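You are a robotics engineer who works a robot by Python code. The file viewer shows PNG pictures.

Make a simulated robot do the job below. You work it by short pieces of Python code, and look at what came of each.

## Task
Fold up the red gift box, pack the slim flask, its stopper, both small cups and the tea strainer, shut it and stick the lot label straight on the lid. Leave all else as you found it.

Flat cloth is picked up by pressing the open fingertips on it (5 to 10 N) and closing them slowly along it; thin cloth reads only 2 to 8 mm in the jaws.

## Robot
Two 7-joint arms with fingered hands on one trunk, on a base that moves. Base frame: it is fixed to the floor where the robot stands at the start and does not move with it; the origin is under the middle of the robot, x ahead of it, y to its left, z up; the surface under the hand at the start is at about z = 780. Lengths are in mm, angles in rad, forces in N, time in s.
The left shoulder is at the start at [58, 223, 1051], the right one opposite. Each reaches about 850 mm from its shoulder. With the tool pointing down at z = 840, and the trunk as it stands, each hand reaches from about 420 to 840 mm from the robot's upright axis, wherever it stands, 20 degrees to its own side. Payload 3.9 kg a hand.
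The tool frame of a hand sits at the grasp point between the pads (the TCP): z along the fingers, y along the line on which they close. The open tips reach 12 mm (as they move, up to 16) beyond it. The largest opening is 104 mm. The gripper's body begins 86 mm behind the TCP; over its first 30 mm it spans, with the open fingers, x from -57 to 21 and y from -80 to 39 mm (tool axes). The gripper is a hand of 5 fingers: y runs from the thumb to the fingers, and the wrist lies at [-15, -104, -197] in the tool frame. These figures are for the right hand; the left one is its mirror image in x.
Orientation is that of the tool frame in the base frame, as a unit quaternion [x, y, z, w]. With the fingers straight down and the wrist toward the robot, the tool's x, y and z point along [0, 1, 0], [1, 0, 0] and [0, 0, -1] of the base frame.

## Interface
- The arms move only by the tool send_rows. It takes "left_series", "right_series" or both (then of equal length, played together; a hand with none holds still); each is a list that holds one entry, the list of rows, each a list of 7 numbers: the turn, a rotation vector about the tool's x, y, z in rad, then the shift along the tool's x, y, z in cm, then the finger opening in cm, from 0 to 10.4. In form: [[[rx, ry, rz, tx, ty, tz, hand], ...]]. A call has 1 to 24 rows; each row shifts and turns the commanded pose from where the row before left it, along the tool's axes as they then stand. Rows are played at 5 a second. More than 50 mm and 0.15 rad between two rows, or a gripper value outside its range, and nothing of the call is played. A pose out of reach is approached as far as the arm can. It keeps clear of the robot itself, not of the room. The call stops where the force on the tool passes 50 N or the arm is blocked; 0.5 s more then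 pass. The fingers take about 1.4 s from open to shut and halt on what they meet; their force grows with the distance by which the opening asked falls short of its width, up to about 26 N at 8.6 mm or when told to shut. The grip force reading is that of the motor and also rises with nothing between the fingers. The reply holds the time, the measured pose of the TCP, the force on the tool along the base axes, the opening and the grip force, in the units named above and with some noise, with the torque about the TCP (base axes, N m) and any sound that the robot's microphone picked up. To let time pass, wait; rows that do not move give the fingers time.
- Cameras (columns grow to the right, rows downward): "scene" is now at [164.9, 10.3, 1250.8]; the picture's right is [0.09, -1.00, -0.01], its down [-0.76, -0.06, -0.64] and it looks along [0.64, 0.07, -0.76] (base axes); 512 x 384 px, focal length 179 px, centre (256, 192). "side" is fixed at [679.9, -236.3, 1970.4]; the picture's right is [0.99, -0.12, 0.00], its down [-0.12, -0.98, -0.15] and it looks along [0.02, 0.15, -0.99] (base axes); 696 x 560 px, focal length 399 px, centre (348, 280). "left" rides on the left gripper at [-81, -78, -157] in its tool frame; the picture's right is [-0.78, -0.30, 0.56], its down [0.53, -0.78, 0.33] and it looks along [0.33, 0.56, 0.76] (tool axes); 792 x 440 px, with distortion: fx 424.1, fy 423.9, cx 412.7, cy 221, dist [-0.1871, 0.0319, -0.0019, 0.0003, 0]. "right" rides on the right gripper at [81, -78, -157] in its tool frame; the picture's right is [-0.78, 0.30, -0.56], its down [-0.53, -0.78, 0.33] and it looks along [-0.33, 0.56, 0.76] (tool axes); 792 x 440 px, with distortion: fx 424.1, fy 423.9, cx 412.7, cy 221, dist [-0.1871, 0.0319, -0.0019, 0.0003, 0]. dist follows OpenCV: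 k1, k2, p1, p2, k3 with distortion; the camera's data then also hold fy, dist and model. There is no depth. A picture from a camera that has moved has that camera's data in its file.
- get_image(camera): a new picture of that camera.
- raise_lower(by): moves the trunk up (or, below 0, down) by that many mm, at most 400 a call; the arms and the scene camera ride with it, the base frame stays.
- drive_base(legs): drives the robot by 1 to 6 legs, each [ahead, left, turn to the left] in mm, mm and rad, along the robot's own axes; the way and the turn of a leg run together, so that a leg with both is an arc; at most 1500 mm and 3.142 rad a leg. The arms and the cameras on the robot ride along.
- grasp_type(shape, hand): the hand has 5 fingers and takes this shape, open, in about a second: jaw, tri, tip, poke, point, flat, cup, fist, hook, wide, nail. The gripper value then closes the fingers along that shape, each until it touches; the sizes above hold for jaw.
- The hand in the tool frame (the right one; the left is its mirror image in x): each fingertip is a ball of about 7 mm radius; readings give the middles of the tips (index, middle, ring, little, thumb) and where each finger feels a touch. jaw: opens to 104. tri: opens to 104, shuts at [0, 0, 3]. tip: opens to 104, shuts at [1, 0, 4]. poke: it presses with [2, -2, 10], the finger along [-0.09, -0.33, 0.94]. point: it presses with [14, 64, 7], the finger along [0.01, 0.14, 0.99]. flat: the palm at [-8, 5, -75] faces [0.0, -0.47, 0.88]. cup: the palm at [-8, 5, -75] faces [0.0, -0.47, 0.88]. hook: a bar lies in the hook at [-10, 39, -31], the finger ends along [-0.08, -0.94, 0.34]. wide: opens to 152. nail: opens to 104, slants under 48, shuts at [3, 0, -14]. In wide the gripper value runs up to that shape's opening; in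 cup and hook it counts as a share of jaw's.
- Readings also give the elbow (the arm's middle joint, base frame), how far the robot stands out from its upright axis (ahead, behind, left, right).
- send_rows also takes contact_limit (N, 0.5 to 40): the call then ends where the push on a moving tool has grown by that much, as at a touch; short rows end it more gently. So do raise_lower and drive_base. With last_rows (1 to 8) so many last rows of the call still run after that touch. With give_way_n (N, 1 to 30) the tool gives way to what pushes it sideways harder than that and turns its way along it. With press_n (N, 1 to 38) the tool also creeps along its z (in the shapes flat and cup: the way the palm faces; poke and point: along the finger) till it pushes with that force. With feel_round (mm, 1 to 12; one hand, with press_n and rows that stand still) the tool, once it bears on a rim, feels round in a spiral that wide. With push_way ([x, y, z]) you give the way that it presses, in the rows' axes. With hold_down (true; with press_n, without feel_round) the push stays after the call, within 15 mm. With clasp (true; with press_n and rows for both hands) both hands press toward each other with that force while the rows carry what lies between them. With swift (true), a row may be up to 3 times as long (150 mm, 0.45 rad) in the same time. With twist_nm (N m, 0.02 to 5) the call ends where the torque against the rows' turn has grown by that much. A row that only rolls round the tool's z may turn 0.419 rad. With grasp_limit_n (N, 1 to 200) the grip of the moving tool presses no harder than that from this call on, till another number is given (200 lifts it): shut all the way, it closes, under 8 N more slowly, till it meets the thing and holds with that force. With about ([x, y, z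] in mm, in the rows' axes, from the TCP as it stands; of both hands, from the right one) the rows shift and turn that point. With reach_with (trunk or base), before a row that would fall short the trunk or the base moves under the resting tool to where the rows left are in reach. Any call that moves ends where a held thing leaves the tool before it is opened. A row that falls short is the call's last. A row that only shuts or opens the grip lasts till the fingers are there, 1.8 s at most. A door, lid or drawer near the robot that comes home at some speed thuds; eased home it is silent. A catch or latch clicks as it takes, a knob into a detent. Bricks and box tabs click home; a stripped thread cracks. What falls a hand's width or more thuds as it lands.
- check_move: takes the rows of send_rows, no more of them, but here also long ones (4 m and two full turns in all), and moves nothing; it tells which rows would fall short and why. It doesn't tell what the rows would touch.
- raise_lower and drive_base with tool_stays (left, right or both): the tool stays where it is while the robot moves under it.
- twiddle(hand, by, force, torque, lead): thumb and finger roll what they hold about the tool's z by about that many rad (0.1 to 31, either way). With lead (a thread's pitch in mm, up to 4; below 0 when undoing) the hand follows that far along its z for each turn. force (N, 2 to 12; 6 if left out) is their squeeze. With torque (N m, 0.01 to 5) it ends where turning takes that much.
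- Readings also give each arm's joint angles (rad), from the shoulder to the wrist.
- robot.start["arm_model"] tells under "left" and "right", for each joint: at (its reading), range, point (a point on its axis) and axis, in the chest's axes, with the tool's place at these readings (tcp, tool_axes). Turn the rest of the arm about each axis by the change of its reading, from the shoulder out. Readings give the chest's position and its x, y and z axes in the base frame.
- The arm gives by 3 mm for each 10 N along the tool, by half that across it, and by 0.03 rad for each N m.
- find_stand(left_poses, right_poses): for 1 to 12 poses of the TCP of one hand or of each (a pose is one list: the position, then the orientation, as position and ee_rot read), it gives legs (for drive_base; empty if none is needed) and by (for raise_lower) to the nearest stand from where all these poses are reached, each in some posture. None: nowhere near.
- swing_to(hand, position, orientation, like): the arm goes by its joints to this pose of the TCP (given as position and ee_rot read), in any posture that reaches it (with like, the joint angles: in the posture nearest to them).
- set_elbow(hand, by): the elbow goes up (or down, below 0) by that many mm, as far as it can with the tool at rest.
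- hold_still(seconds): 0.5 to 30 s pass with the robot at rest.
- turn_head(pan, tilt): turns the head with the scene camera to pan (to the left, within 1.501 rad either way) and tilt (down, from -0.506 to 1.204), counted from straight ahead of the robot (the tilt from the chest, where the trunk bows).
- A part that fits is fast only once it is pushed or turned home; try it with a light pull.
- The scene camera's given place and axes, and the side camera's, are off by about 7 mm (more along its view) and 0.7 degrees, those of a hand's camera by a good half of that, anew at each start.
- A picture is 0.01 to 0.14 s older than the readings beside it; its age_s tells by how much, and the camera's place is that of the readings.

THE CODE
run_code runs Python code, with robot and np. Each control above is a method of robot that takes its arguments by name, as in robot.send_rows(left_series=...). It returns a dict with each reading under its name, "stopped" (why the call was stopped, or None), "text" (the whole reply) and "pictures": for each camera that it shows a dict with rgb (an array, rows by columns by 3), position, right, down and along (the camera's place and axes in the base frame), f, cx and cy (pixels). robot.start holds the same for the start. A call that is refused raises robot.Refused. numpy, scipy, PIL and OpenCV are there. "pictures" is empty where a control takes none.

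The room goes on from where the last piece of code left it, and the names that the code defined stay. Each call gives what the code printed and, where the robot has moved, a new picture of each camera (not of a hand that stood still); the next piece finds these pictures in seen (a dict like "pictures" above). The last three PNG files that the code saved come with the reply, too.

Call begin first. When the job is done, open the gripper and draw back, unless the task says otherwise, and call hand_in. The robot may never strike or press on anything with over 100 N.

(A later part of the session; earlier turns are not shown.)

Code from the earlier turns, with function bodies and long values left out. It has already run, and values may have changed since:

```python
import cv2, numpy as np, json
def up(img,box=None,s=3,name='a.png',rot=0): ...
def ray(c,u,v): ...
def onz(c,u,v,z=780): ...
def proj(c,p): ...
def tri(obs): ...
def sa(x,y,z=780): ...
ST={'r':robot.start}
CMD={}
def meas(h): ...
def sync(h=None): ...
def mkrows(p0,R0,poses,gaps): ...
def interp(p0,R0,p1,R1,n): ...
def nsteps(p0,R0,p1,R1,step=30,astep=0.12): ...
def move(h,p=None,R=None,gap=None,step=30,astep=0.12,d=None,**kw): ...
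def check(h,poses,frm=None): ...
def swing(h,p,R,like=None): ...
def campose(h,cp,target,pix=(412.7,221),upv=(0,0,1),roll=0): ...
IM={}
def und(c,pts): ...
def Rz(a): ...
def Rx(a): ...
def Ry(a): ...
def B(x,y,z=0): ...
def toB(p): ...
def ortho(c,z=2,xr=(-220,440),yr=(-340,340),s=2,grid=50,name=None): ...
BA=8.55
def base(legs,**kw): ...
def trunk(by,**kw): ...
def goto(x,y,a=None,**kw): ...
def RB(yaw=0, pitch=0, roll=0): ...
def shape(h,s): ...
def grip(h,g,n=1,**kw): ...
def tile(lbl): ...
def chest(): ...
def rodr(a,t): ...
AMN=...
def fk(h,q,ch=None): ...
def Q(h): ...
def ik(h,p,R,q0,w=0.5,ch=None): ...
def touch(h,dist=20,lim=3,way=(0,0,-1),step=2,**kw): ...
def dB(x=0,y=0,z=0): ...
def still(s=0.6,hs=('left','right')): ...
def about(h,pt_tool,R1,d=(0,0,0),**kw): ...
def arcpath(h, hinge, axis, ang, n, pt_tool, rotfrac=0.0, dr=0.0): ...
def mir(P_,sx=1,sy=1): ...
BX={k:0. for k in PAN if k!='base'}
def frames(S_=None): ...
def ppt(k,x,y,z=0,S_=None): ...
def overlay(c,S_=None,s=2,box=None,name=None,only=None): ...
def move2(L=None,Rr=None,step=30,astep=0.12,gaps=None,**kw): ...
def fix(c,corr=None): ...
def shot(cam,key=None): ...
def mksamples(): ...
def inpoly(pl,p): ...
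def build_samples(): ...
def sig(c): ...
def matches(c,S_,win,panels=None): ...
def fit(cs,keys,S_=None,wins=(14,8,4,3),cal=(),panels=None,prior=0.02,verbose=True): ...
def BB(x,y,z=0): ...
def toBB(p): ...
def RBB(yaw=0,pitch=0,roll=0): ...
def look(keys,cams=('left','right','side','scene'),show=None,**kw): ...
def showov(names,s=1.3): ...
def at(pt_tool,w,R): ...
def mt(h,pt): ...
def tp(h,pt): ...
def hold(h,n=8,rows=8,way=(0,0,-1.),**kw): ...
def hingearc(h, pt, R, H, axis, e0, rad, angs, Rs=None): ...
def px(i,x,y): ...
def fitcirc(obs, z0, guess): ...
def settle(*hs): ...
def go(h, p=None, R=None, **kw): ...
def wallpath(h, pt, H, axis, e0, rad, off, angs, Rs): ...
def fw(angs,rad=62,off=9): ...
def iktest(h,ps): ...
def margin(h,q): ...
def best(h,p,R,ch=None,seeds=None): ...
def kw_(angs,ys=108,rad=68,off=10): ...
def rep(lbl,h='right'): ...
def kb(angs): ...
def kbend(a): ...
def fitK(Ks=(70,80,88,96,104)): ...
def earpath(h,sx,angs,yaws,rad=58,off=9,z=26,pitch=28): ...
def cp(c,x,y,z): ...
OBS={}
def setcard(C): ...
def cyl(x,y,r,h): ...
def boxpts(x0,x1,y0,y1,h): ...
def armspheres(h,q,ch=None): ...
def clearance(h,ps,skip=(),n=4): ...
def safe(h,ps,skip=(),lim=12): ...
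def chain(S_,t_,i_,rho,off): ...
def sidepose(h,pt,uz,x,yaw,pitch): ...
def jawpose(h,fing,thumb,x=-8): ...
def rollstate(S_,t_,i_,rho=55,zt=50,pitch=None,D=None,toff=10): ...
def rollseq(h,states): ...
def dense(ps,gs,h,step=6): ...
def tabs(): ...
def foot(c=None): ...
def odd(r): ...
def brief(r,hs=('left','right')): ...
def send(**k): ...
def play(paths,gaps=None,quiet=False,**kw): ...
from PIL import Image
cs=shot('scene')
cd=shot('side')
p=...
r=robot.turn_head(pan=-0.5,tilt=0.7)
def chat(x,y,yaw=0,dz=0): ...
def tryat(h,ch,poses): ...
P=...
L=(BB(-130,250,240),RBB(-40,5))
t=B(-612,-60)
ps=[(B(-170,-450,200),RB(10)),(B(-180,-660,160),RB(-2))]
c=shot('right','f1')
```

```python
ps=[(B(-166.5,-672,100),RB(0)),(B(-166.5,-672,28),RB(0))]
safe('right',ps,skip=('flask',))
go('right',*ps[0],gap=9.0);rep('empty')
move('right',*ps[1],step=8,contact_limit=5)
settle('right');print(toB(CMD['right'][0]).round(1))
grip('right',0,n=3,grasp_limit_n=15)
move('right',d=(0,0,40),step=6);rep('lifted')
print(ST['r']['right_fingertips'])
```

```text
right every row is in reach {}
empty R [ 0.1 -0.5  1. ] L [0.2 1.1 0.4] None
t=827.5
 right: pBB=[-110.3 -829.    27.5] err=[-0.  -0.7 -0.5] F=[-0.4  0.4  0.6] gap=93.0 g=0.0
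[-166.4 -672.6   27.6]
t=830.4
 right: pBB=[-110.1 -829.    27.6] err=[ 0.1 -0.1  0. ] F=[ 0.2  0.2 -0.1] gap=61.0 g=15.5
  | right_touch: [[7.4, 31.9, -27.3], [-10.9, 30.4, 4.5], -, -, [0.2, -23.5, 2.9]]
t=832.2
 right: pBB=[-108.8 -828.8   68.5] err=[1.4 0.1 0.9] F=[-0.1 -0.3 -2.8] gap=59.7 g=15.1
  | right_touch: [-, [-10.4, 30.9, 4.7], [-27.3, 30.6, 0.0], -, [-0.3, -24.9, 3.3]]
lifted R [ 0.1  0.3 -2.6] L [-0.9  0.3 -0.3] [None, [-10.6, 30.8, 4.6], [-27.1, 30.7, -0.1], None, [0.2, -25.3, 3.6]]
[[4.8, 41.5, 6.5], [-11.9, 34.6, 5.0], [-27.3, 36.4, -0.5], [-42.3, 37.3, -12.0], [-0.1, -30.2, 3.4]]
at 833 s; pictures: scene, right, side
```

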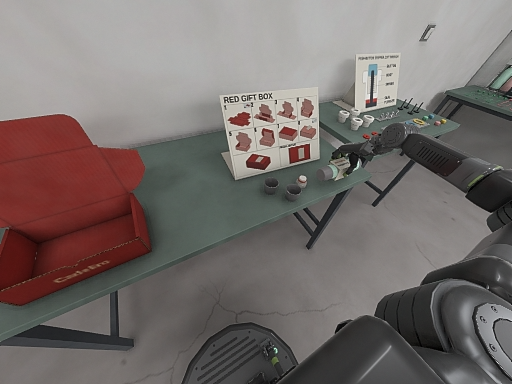

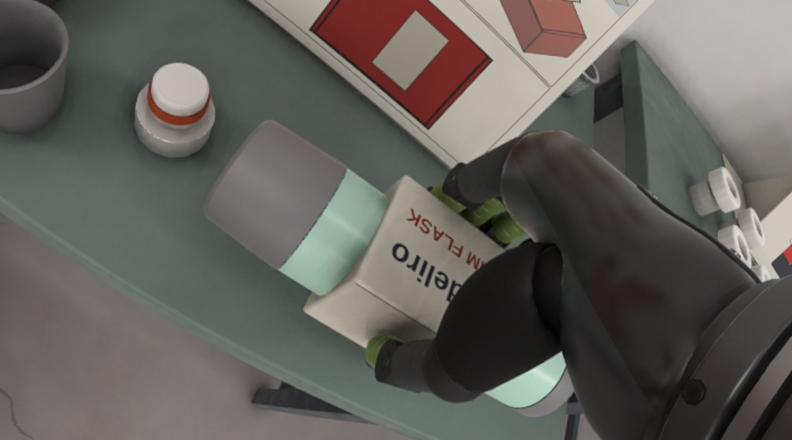

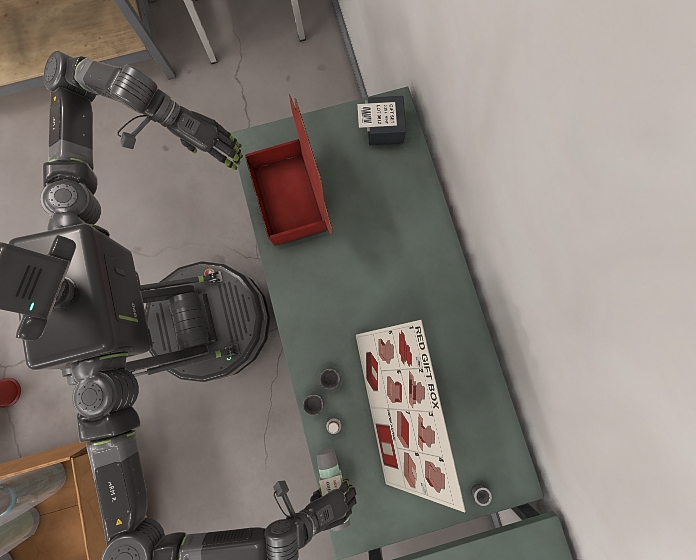

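```python
grip('right',0,n=2,grasp_limit_n=20,quiet=True)
ps=[(B(-160,-672,130),RB(0)),(B(-150,-330,170),RB(0))]
safe('right',ps,skip=('flask',))
move('right',*ps[0],step=12,quiet=True);move('right',*ps[1],step=25)
del OBS['flask']
t=B(-612,200);goto(t[0],t[1])
robot.turn_head(pan=-0.15,tilt=0.75)
c=shot('right','f2');cs=shot('scene');cd=shot('side')
up(c['rgb'],(150,60,650,440),2.5,'a.png')
print(ST['r']['right_touch'])
```

```text
right every row is in reach {}
t=841.4
 right: pBB=[ -84.1 -485.2  168.9] err=[-0.7  1.7 -1.1] F=[ 0.   0.2 -2.3] gap=57.5 g=20.0
  | right_touch: [[6.0, 31.6, 6.8], [-10.7, 30.1, 4.1], [-27.3, 30.1, -0.1], -, [0.5, -25.0, 3.2]]
t=843.7
 left: pBB=[-132.9  321.9  241.8] err=[0. 0. 0.] F=[-0.2 -0.6 -0.1] gap=96.7 g=0.1
 right: pBB=[ -77.9 -227.7  168.9] err=[0. 0. 0.] F=[ 0.7 -0.1 -2.1] gap=57.5 g=19.9
  | right_touch: [[6.0, 31.4, 7.1], [-11.7, 29.2, 4.7], [-27.9, 29.7, 0.3], -, [-0.3, -24.6, 2.8]]
[5.7, 185.3, 0.156] [527.0, 415.0, 618.0, 591.0]
[[6.0, 31.4, 7.1], [-11.7, 29.2, 4.7], [-27.9, 29.7, 0.3], None, [-0.3, -24.6, 2.8]]
at 845 s; pictures: scene, right, left, side, a.png
```

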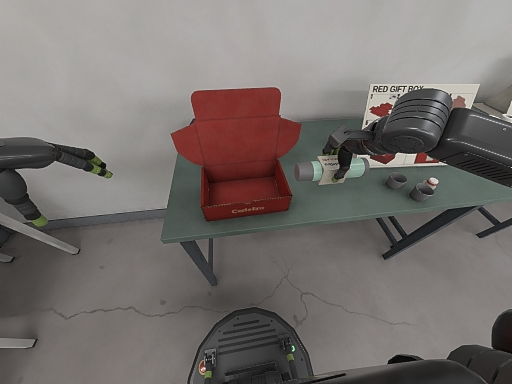

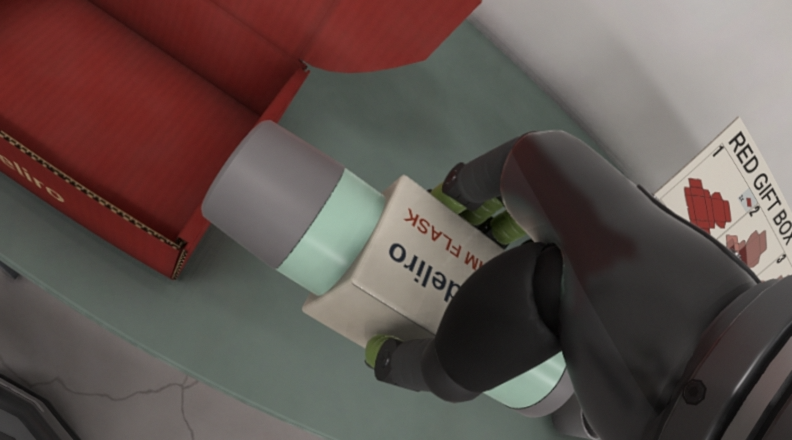

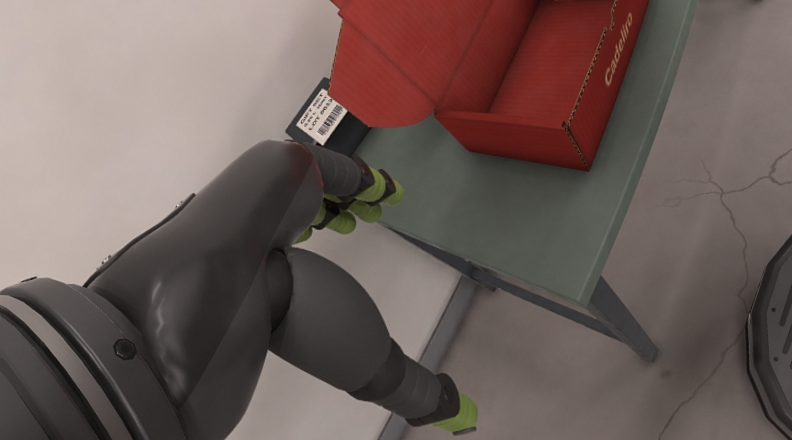

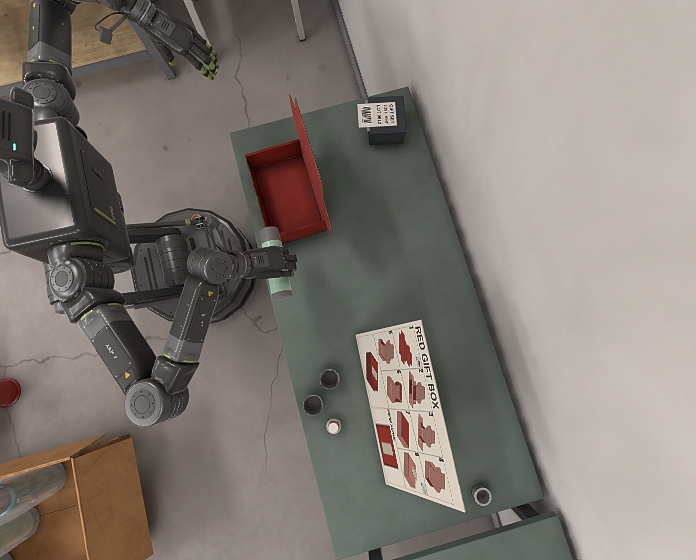

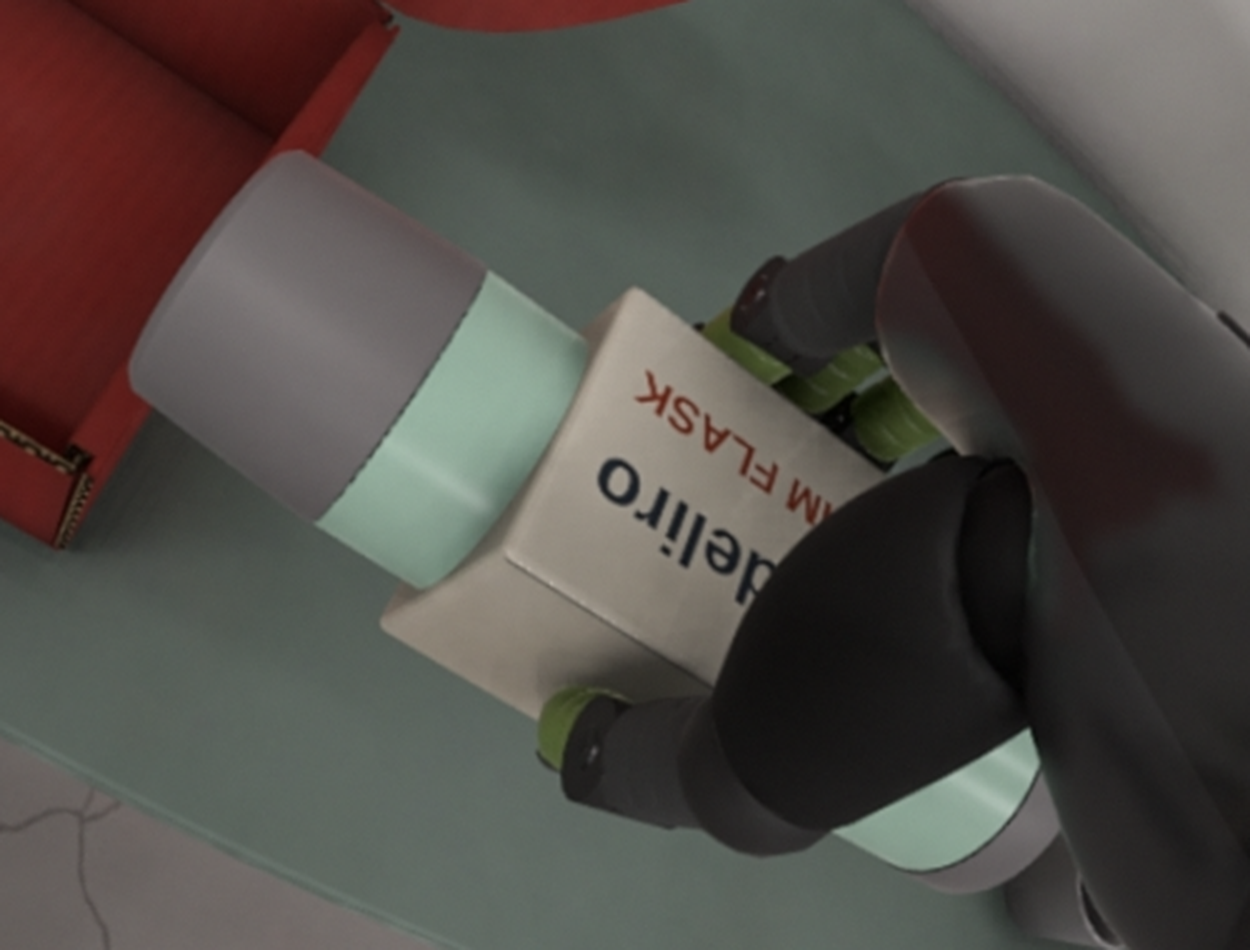

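```python
sync();p,R=CMD['right']
for u,v in [(635,288),(507,556),(715,685),(890,468)]:
    w=onz(c,150+u/2.5-.3,60+v/2.5-.3,p[2]+26.5);print((R.T@(w-p)).round(1))
for u,v in [(382,622)]:
    w=onz(c,150+u/2.5-.3,60+v/2.5-.3,p[2]-27.5);print('low',(R.T@(w-p)).round(1))
for u,v in [(267,232),(268,298),(287,297),(275,227)]:
    w=onz(cd,u,v,p[2]);print('side',(R.T@(w-p)).round(1))
L=(BB(-100,230,190),RBB(-50,5));safe('left',[L]);move('left',*L,quiet=True)
ps=[(BB(-30,-60,170),RBB(0)),(BB(0,4,150),RBB(0))];safe('right',ps)
move('right',*ps[0],step=20,quiet=True);go('right',*ps[1],step=15)
look(['x','y','a','F','K'],show=['left','right']);
```

```text
[ 33.6  31.5 -26.6]
[ 35.3 -21.7 -26.8]
[ -3.2 -22.6 -26.5]
[-27.   33.1 -26.3]
low [ 34.  -21.2  27.3]
side [85.6  4.9 -0.5]
side [-84.7 -35.2   0.4]
side [-95.6  12.5   0.6]
side [93.  28.5 -0.5]
left every row is in reach {}
right every row is in reach {}
fit {'x': -80.7, 'y': 160.3, 'a': 1.5, 'F': 87.4, 'K': 86.2} med 0.6 {'base': 80, 'F': 98, 'lid': 35, 'T': 68, 'eKL': 19, 'dL': 53, 'eFR': 38, 'SR': 76, 'K': 10, 'SL': 70, 'tL': 56, 'tR': 28, 'dR': 21, 'eFL': 26, 'iL': 9, 'eKR': 23, 'iR': 14} {}
at 855 s; pictures: scene, right, left, side, a.png
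```

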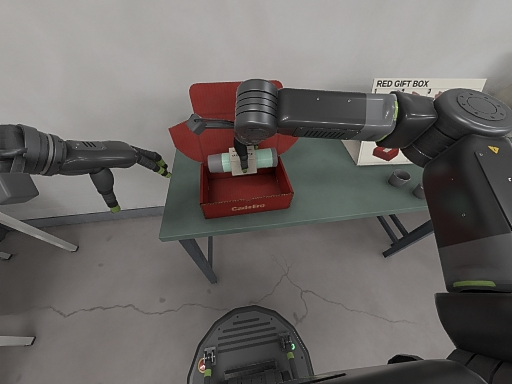

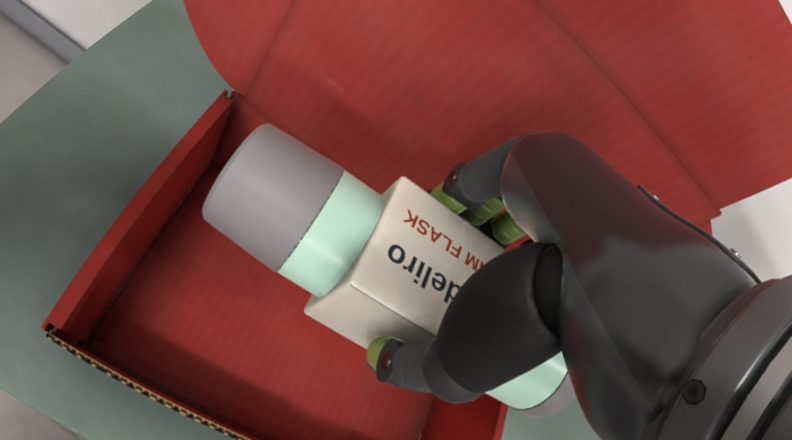

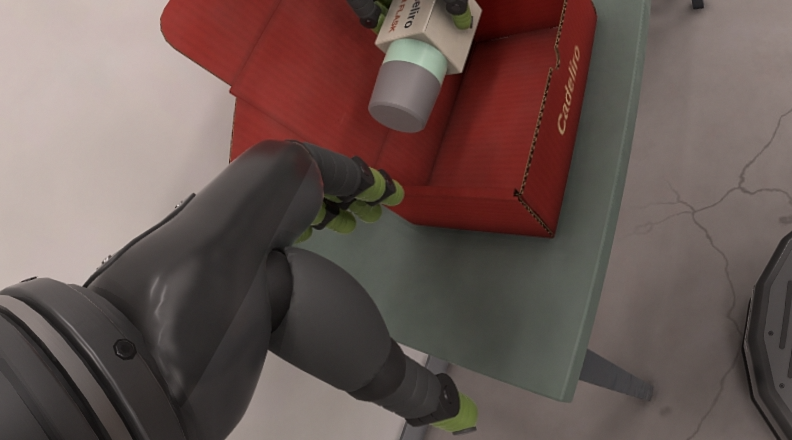

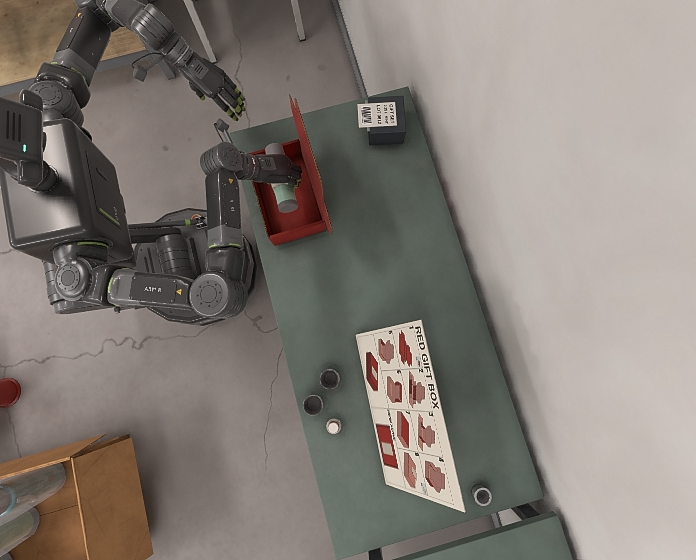

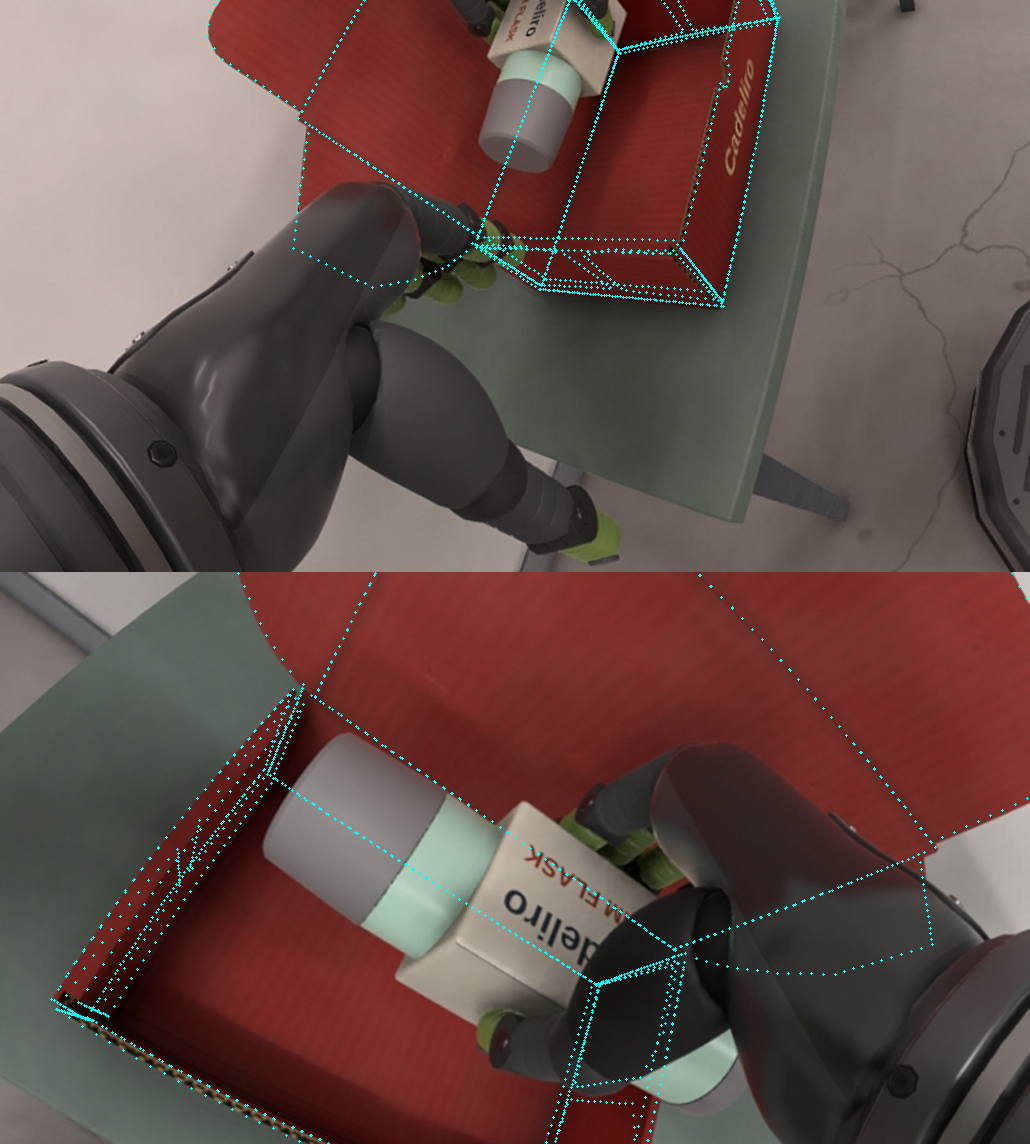

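```python
go('right',BB(8,3,115),RBB(1),step=12);rep('above')
r=move('right',BB(8,3,42),step=6,contact_limit=3)
if not r['stopped']:
    r=touch('right',16,3,step=1.5)
rep('down')
```

```text
above R [ 0.2  0.6 -1.7] L [ 0.1 -0.3 -0.2] [[4.8, 31.0, 6.4], [-11.3, 30.4, 4.3], [-26.8, 28.8, -0.2], None, [-0.8, -24.8, 2.7]]
t=863.1
 right: pBB=[ 7.7  4.1 43. ] err=[-0.3  1.1  1. ] F=[ 0.9 -0.  -2.4] gap=57.1 g=20.3
  | right_touch: [[5.5, 30.9, 5.9], [-10.9, 30.1, 4.2], [-26.7, 28.4, 0.6], -, [-0.8, -25.8, 3.0]]
t=865.9
 right: pBB=[ 7.3  3.4 30.5] err=[0. 0. 0.] F=[-0.5  0.1 -2. ] gap=57.1 g=19.7
  | right_touch: [[7.0, 31.1, 7.2], [-9.2, 30.7, 3.9], [-28.2, 29.4, 0.6], -, [0.2, -24.6, 2.7]]
  | stopped in row 11 (right hand): the force on the tool changed by as much as was asked; the commanded pose now lies on the row's line, as far along as 
down R [ 0.6  0.9 -2.1] L [ 0.6 -0.5 -0.1] [[5.8, 31.3, 6.7], [-9.7, 29.6, 4.1], [-28.2, 29.0, 0.1], None, [-0.2, -25.7, 2.8]]
at 867 s; pictures: scene, right, side
```

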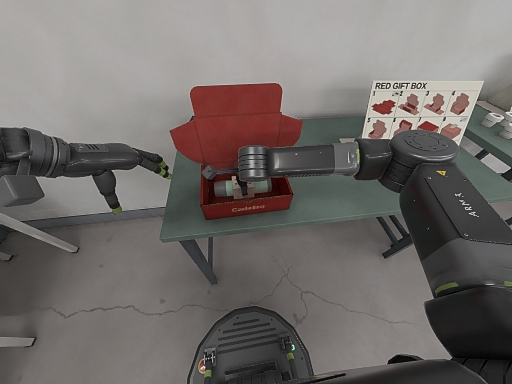

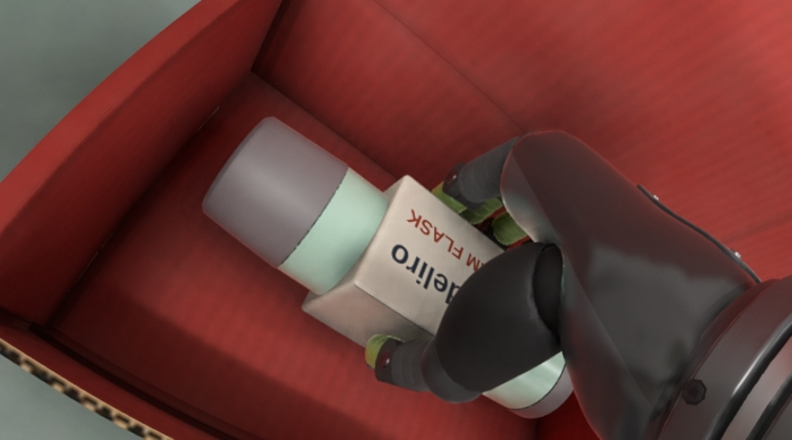

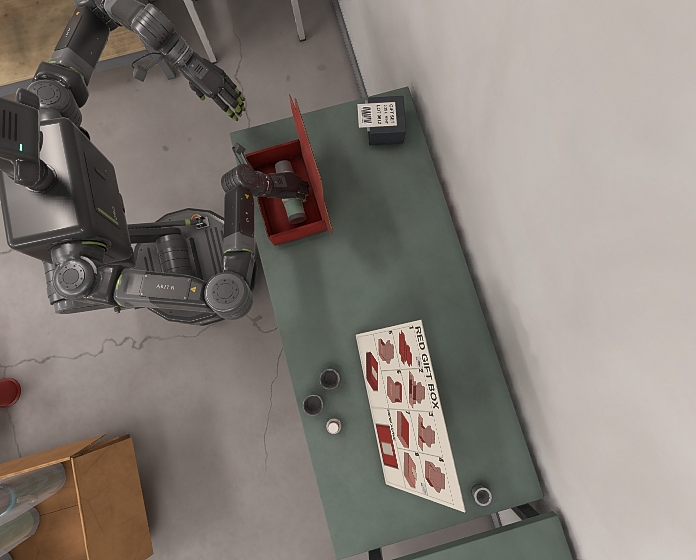

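```python
move('right',d=(0,0,-1),quiet=True)
play({'right':[CMD['right']]*4},{'right':[5.6,6.2,6.8,7.0]})
move('right',d=(0,0,45),step=8,contact_limit=5)
move('right',BB(-25,-25,135),RBB(0),step=10,quiet=True);settle()
look(['x','y','a']);
def orthoB(c,z,xr=(-110,110),yr=(-160,160),s=3,name='o.png',grid=20):
    xs=np.arange(xr[1],xr[0],-1/s);ys=np.arange(yr[1],yr[0],-1/s);Y,X=np.meshgrid(ys,xs)
    pts=BB(0,0,0)+np.stack([X.ravel(),Y.ravel(),np.full(X.size,z)],1)@Rz(BA+BX['a']).T
    uv=proj(c,pts);q=pts-c['position'];Z=q@c['along'];rr=np.linalg.norm(q-np.outer(Z,c['along']),axis=1)/np.maximum(Z,1e-6)
    uv[(Z<=0)|(rr>(1.6 if 'dist' in c else 9))]=-10
    im=cv2.remap(c['rgb'],uv[:,0].reshape(X.shape).astype('f4'),uv[:,1].reshape(X.shape).astype('f4'),cv2.INTER_CUBIC)
    if grid:
        ov=im.copy();gx=range(int(np.ceil(xr[0]/grid))*grid,int(xr[1]),grid);gy=range(int(np.ceil(yr[0]/grid))*grid,int(yr[1]),grid)
        for x in gx: v=int(round((xr[1]-x)*s));cv2.line(ov,(0,v),(im.shape[1],v),(255,255,0),1)
        for y in gy: u=int(round((yr[1]-y)*s));cv2.line(ov,(u,0),(u,im.shape[0]),(255,255,0),1)
        im=cv2.addWeighted(ov,0.25,im,0.75,0)
        for x in gx: cv2.putText(im,str(x),(2,int((xr[1]-x)*s)-2),0,0.45,(255,255,255),1)
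        for y in gy: cv2.putText(im,str(y),(int((yr[1]-y)*s)+2,12),0,0.45,(255,255,255),1)
    if name: Image.fromarray(im).save(name)
    return im
orthoB(IM['right'],57);
```

```text
t=871.1
 right: pBB=[ 7.4  3.7 30.5] err=[0.  0.3 1. ] F=[-0.4 -0.1  0.1] gap=78.3 g=0.0
t=873.2
 right: pBB=[ 7.4  3.  75.4] err=[ 0.  -0.4  0.9] F=[0.1 0.1 0.1] gap=71.3 g=0.1
fit {'x': -80.2, 'y': 160.2, 'a': 1.2} med 0.76 {'base': 96, 'F': 127, 'K': 23, 'lid': 36, 'T': 86, 'SL': 91, 'dL': 51, 'eFR': 41, 'eKR': 22, 'SR': 71, 'iR': 15, 'eFL': 37, 'tL': 67, 'tR': 25, 'dR': 12, 'eKL': 20, 'iL': 7} {}
at 876 s; pictures: scene, right, side, o.png
```

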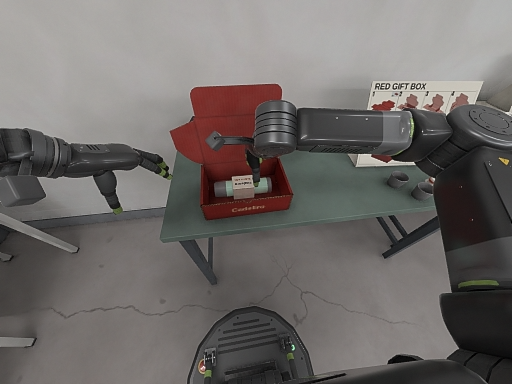

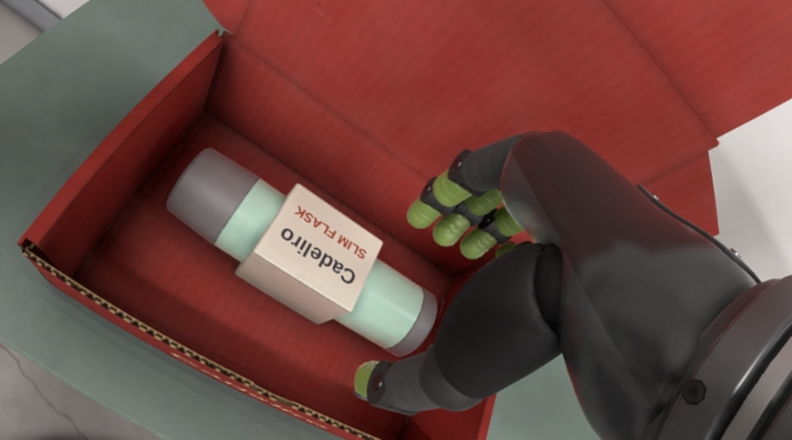

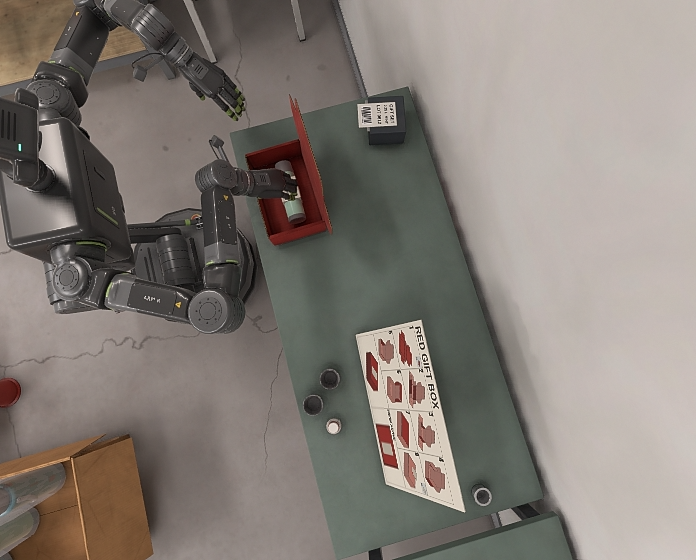

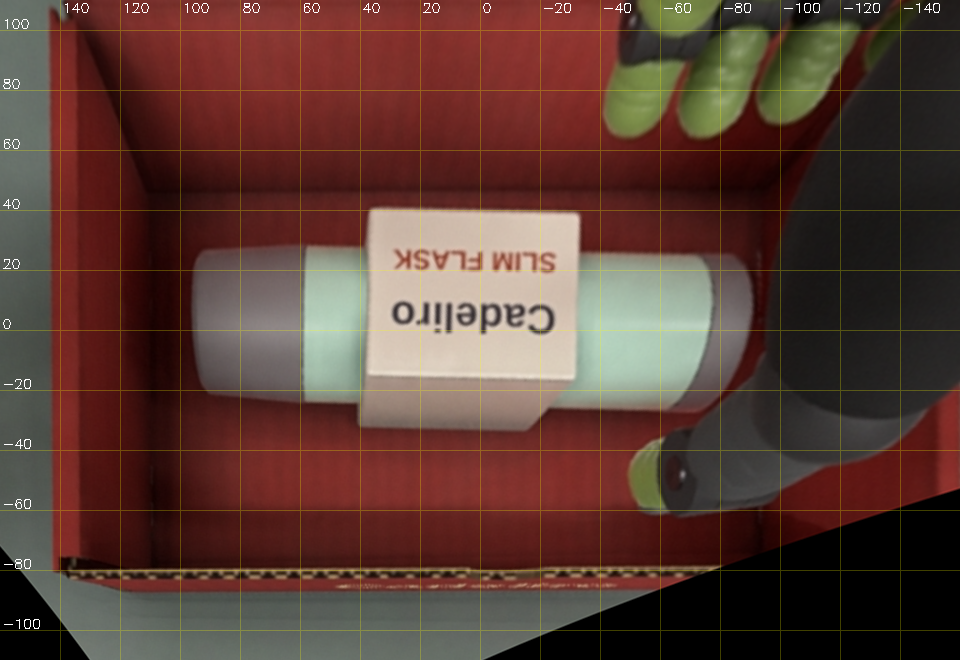

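```python
go('right',BB(-35,12,110),RBB(0),gap=0.3,step=8);grip('right',0.3,n=3,quiet=True)
print(ST['r']['right_fingertips'])
r=move('right',BB(-35,12,48),step=5,contact_limit=3)
c=shot('right');up(c['rgb'],(150,60,650,440),2,'a.png')
```

```text
[[5.4, 7.7, 3.7], [-11.0, 9.1, 3.6], [-27.0, 8.6, 0.6], [-43.4, 11.9, -12.0], [-0.1, -10.4, 2.6]]
t=883.9
 right: pBB=[-36.1  12.8  64.7] err=[0. 0. 0.] F=[-1.4  0.4  1.2] gap=2.2 g=0.0
  | right_touch: [-, [-11.1, 17.3, 6.1], -, -, -]
  | stopped in row 12 (right hand): the force on the tool changed by as much as was asked; the commanded pose now lies on the row's line, as far along as
at 884 s; pictures: scene, right, side, a.png
```

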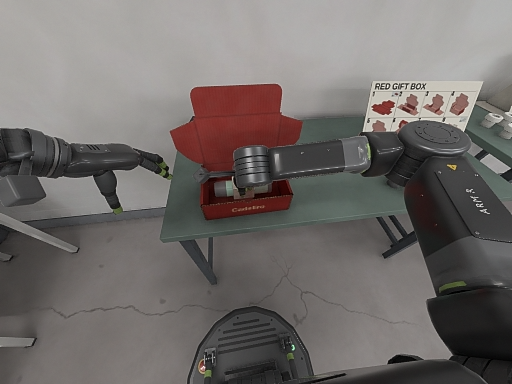

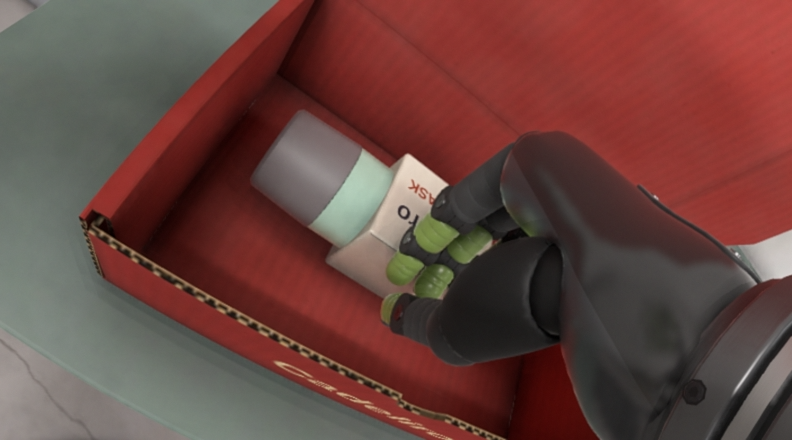

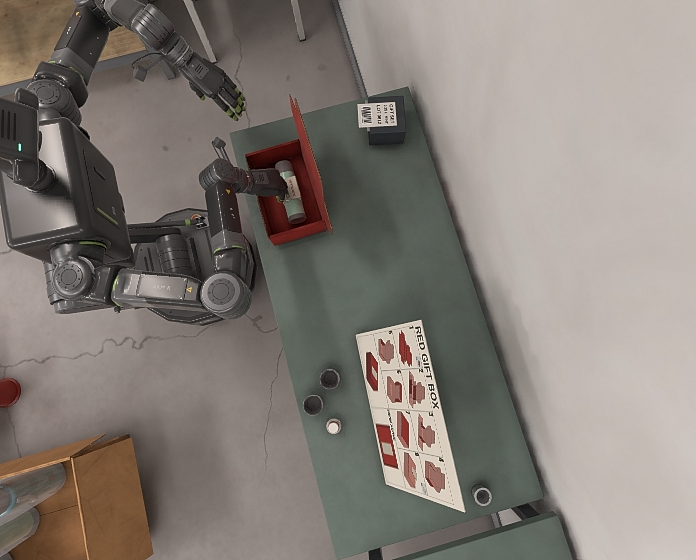

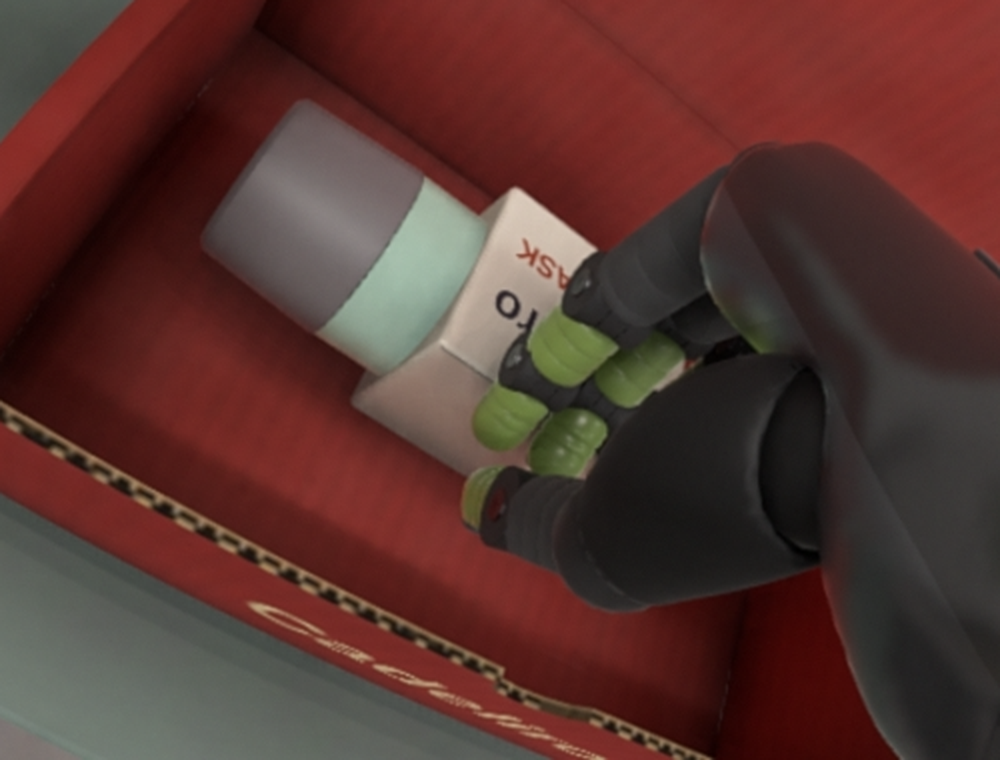

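```python
for x,z in [(-28,61),(-20,58)]:
    r=move('right',BB(x,12,z),step=3,contact_limit=6)
    if r['stopped']:break
rep('pushed')
look(['x','y','a']);orthoB(IM['right'],57);
```

```text
t=887.5
 right: pBB=[-28.9  11.5  65.2] err=[0. 0. 0.] F=[-3.6  0.3  5.6] gap=1.6 g=0.1
  | right_touch: [-, [-11.1, 16.4, 5.9], -, -, -]
  | stopped in row 3 (right hand): the force on the tool changed by as much as was asked; the commanded pose now lies on the row's line, as far along as t
pushed R [-2.9 -0.5  7.1] L [-0.5 -0.8 -0.4] [None, [-11.0, 18.5, 6.7], None, None, None]
fit {'x': -80.4, 'y': 159.3, 'a': 1.3} med 0.49 {'F': 127, 'K': 12, 'lid': 26, 'T': 85, 'SL': 64, 'dL': 49, 'eFR': 41, 'SR': 54, 'base': 92, 'eFL': 35, 'tL': 53, 'dR': 30, 'eKL': 10, 'iL': 2, 'eKR': 11, 'tR': 8, 'iR': 11} {}
at 889 s; pictures: scene, right, side, o.png
```

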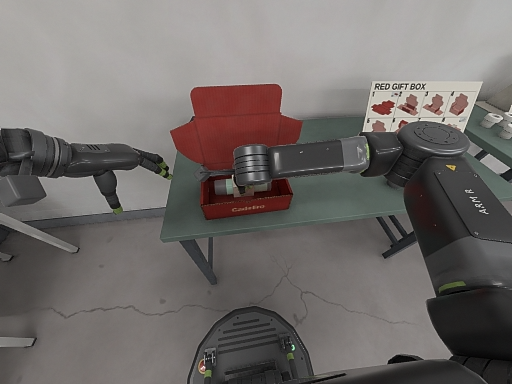

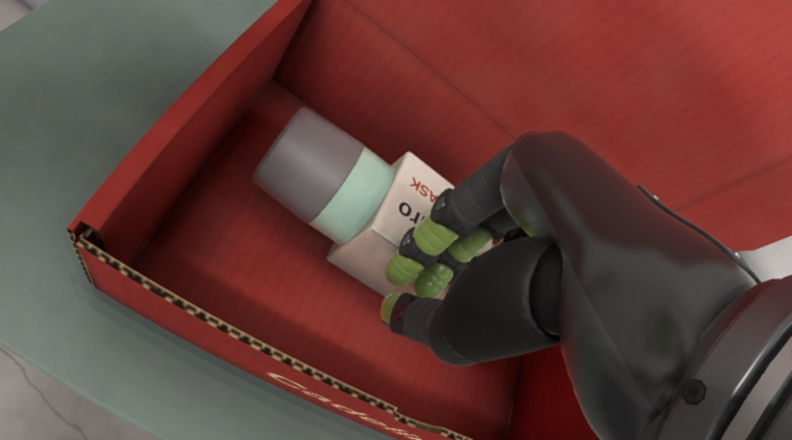

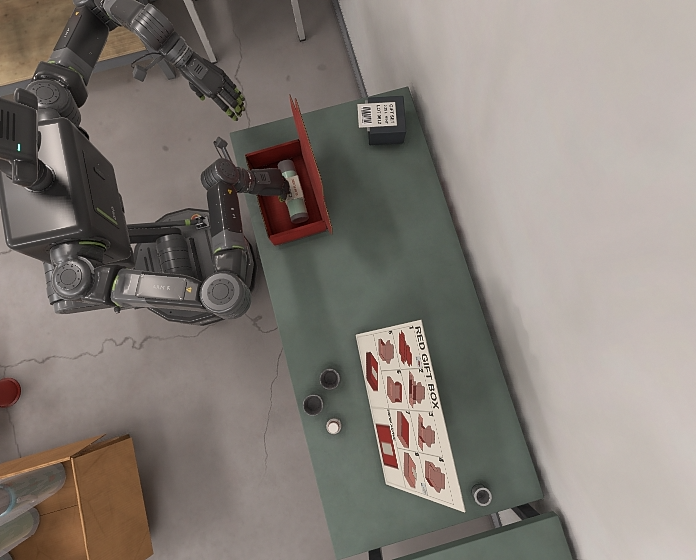

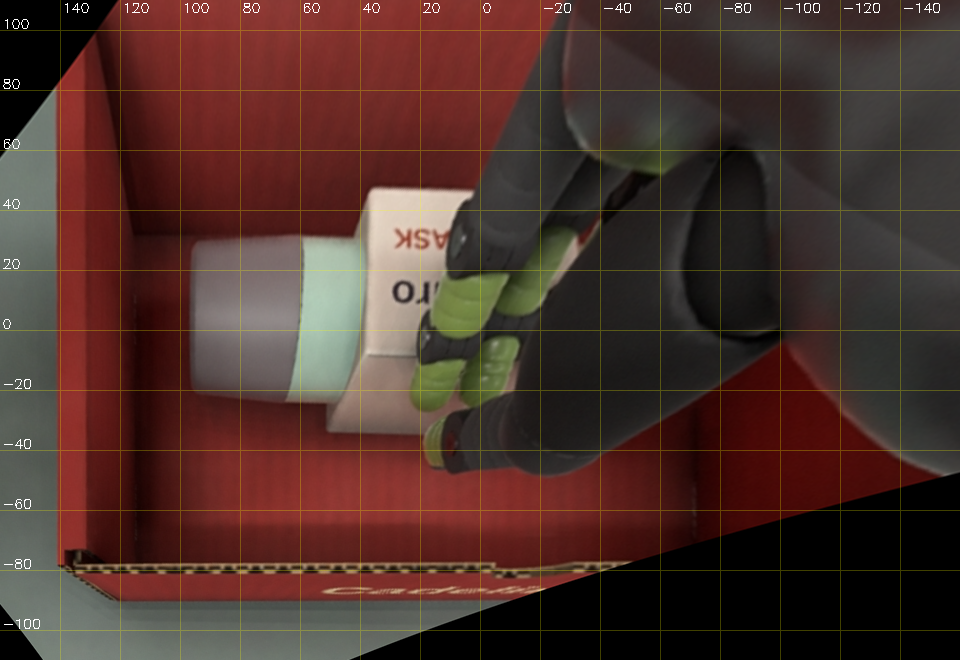

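```python
p=toBB(CMD['right'][0]);print(p)
r=move('right',BB(p[0]+27,12,p[2]-1),step=3,contact_limit=6)
rep('pushed')
move('right',d=dB(-10,0,25),step=6,quiet=True)
move('right',BB(-25,-25,135),RBB(0),step=10,gap=8,quiet=True);settle()
look(['x','y','a']);orthoB(IM['right'],57);
```

```text
[-28.62  12.48  65.2 ]
t=893.1
 right: pBB=[-3.4 11.2 62.8] err=[-1.7 -0.8 -1.4] F=[-2.7  0.3  7.2] gap=1.3 g=0.0
  | right_touch: [-, [-11.6, 18.3, 5.0], -, -, -]
pushed R [-4.1 -0.2  6.2] L [1.  0.4 0.6] [None, [-11.0, 18.8, 6.0], None, None, None]
fit {'x': -80.1, 'y': 159.4, 'a': 1.3} med 0.63 {'base': 98, 'F': 137, 'lid': 31, 'T': 85, 'dL': 51, 'eFR': 42, 'SR': 68, 'eFL': 37, 'eKL': 20, 'SL': 88, 'tL': 67, 'tR': 25, 'iR': 13, 'dR': 20, 'K': 16, 'iL': 1, 'eKR': 18} {}
at 898 s; pictures: scene, right, side, o.png
```

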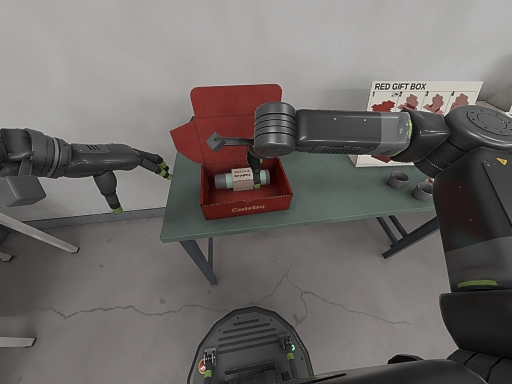

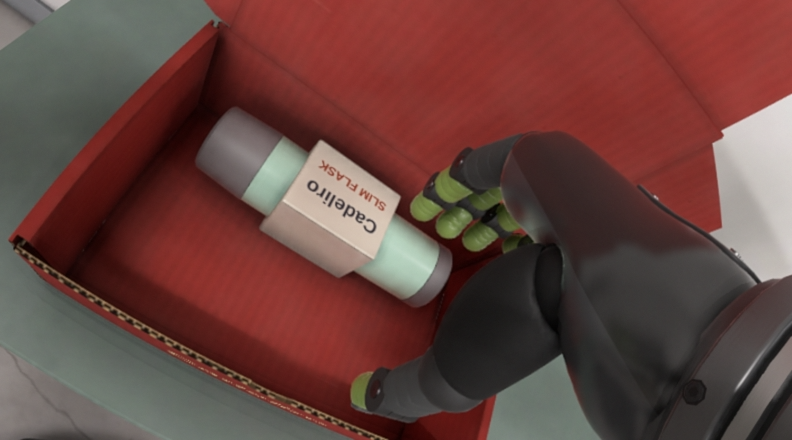

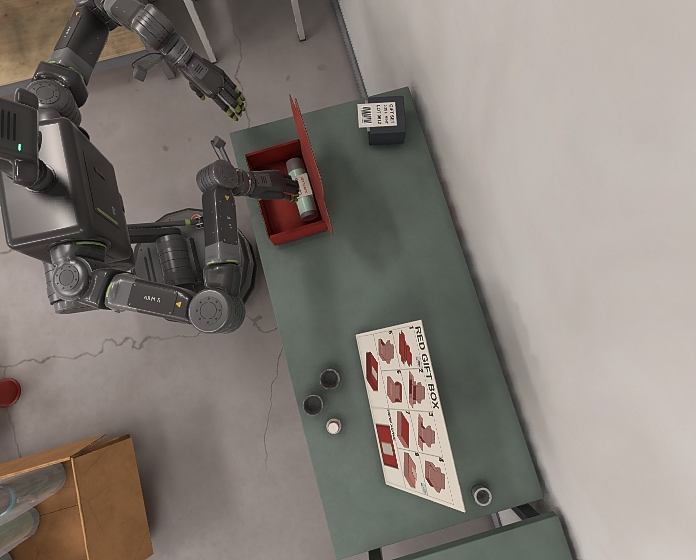

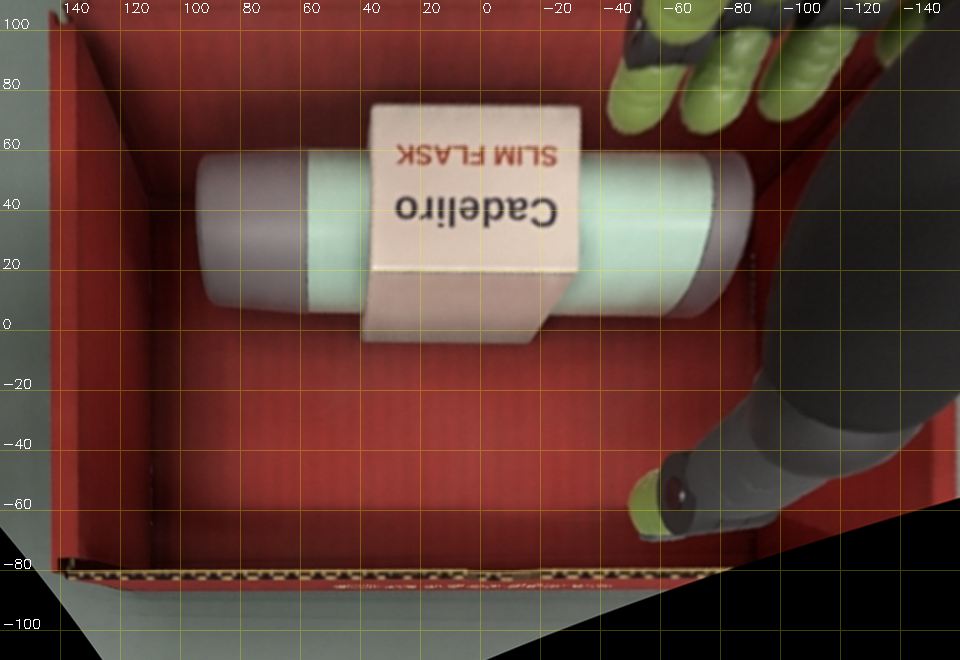

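```python
move('right',BB(-70,-150,170),RBB(10),quiet=True)
move('left',BB(-130,250,220),RBB(-40,5),quiet=True)
shape('right','tri');print(ST['r']['right_fingertips'])
grip('right',5.0,n=3,quiet=True);print(ST['r']['right_fingertips'])
t=B(-612,-60);goto(t[0],t[1])
ps=[(B(-150,-540,130),RB(0))];safe('right',ps);go('right',*ps[0])
c1=shot('right');
ps=[(B(-120,-533,85),RB(0))];safe('right',ps);go('right',*ps[0])
c2=shot('right');
a=ortho(c1,35,(-200,-50),(-600,-360),3,25);b=ortho(c2,35,(-200,-50),(-600,-360),3,25)
Image.fromarray(np.vstack([a,b])).save('o.png')
```

```text
[[8.7, 59.4, 2.9], [-8.6, 59.2, 3.8], [-25.6, -7.2, -52.5], [-35.6, -8.8, -57.7], [0.2, -58.6, 1.9]]
[[8.9, 32.9, 4.2], [-9.4, 32.5, 4.5], [-24.6, -6.9, -54.7], [-36.2, -7.7, -63.0], [0.0, -32.3, 3.1]]
t=907.6
 left: pBB=[-135.4   -9.9  221. ] err=[0. 0. 0.] F=[0.  0.8 0. ] gap=96.7 g=0.1
 right: pBB=[ -75.4 -408.9  170. ] err=[0. 0. 0.] F=[-0.8 -0.4 -0.4] gap=51.0 g=0.1
[47.8, -66.5, 0.155] [532.0, 416.0, 601.0, 561.0]
right every row is in reach {}
right every row is in reach {'stopper': 71}
at 914 s; pictures: scene, right, left, side, o.png
```

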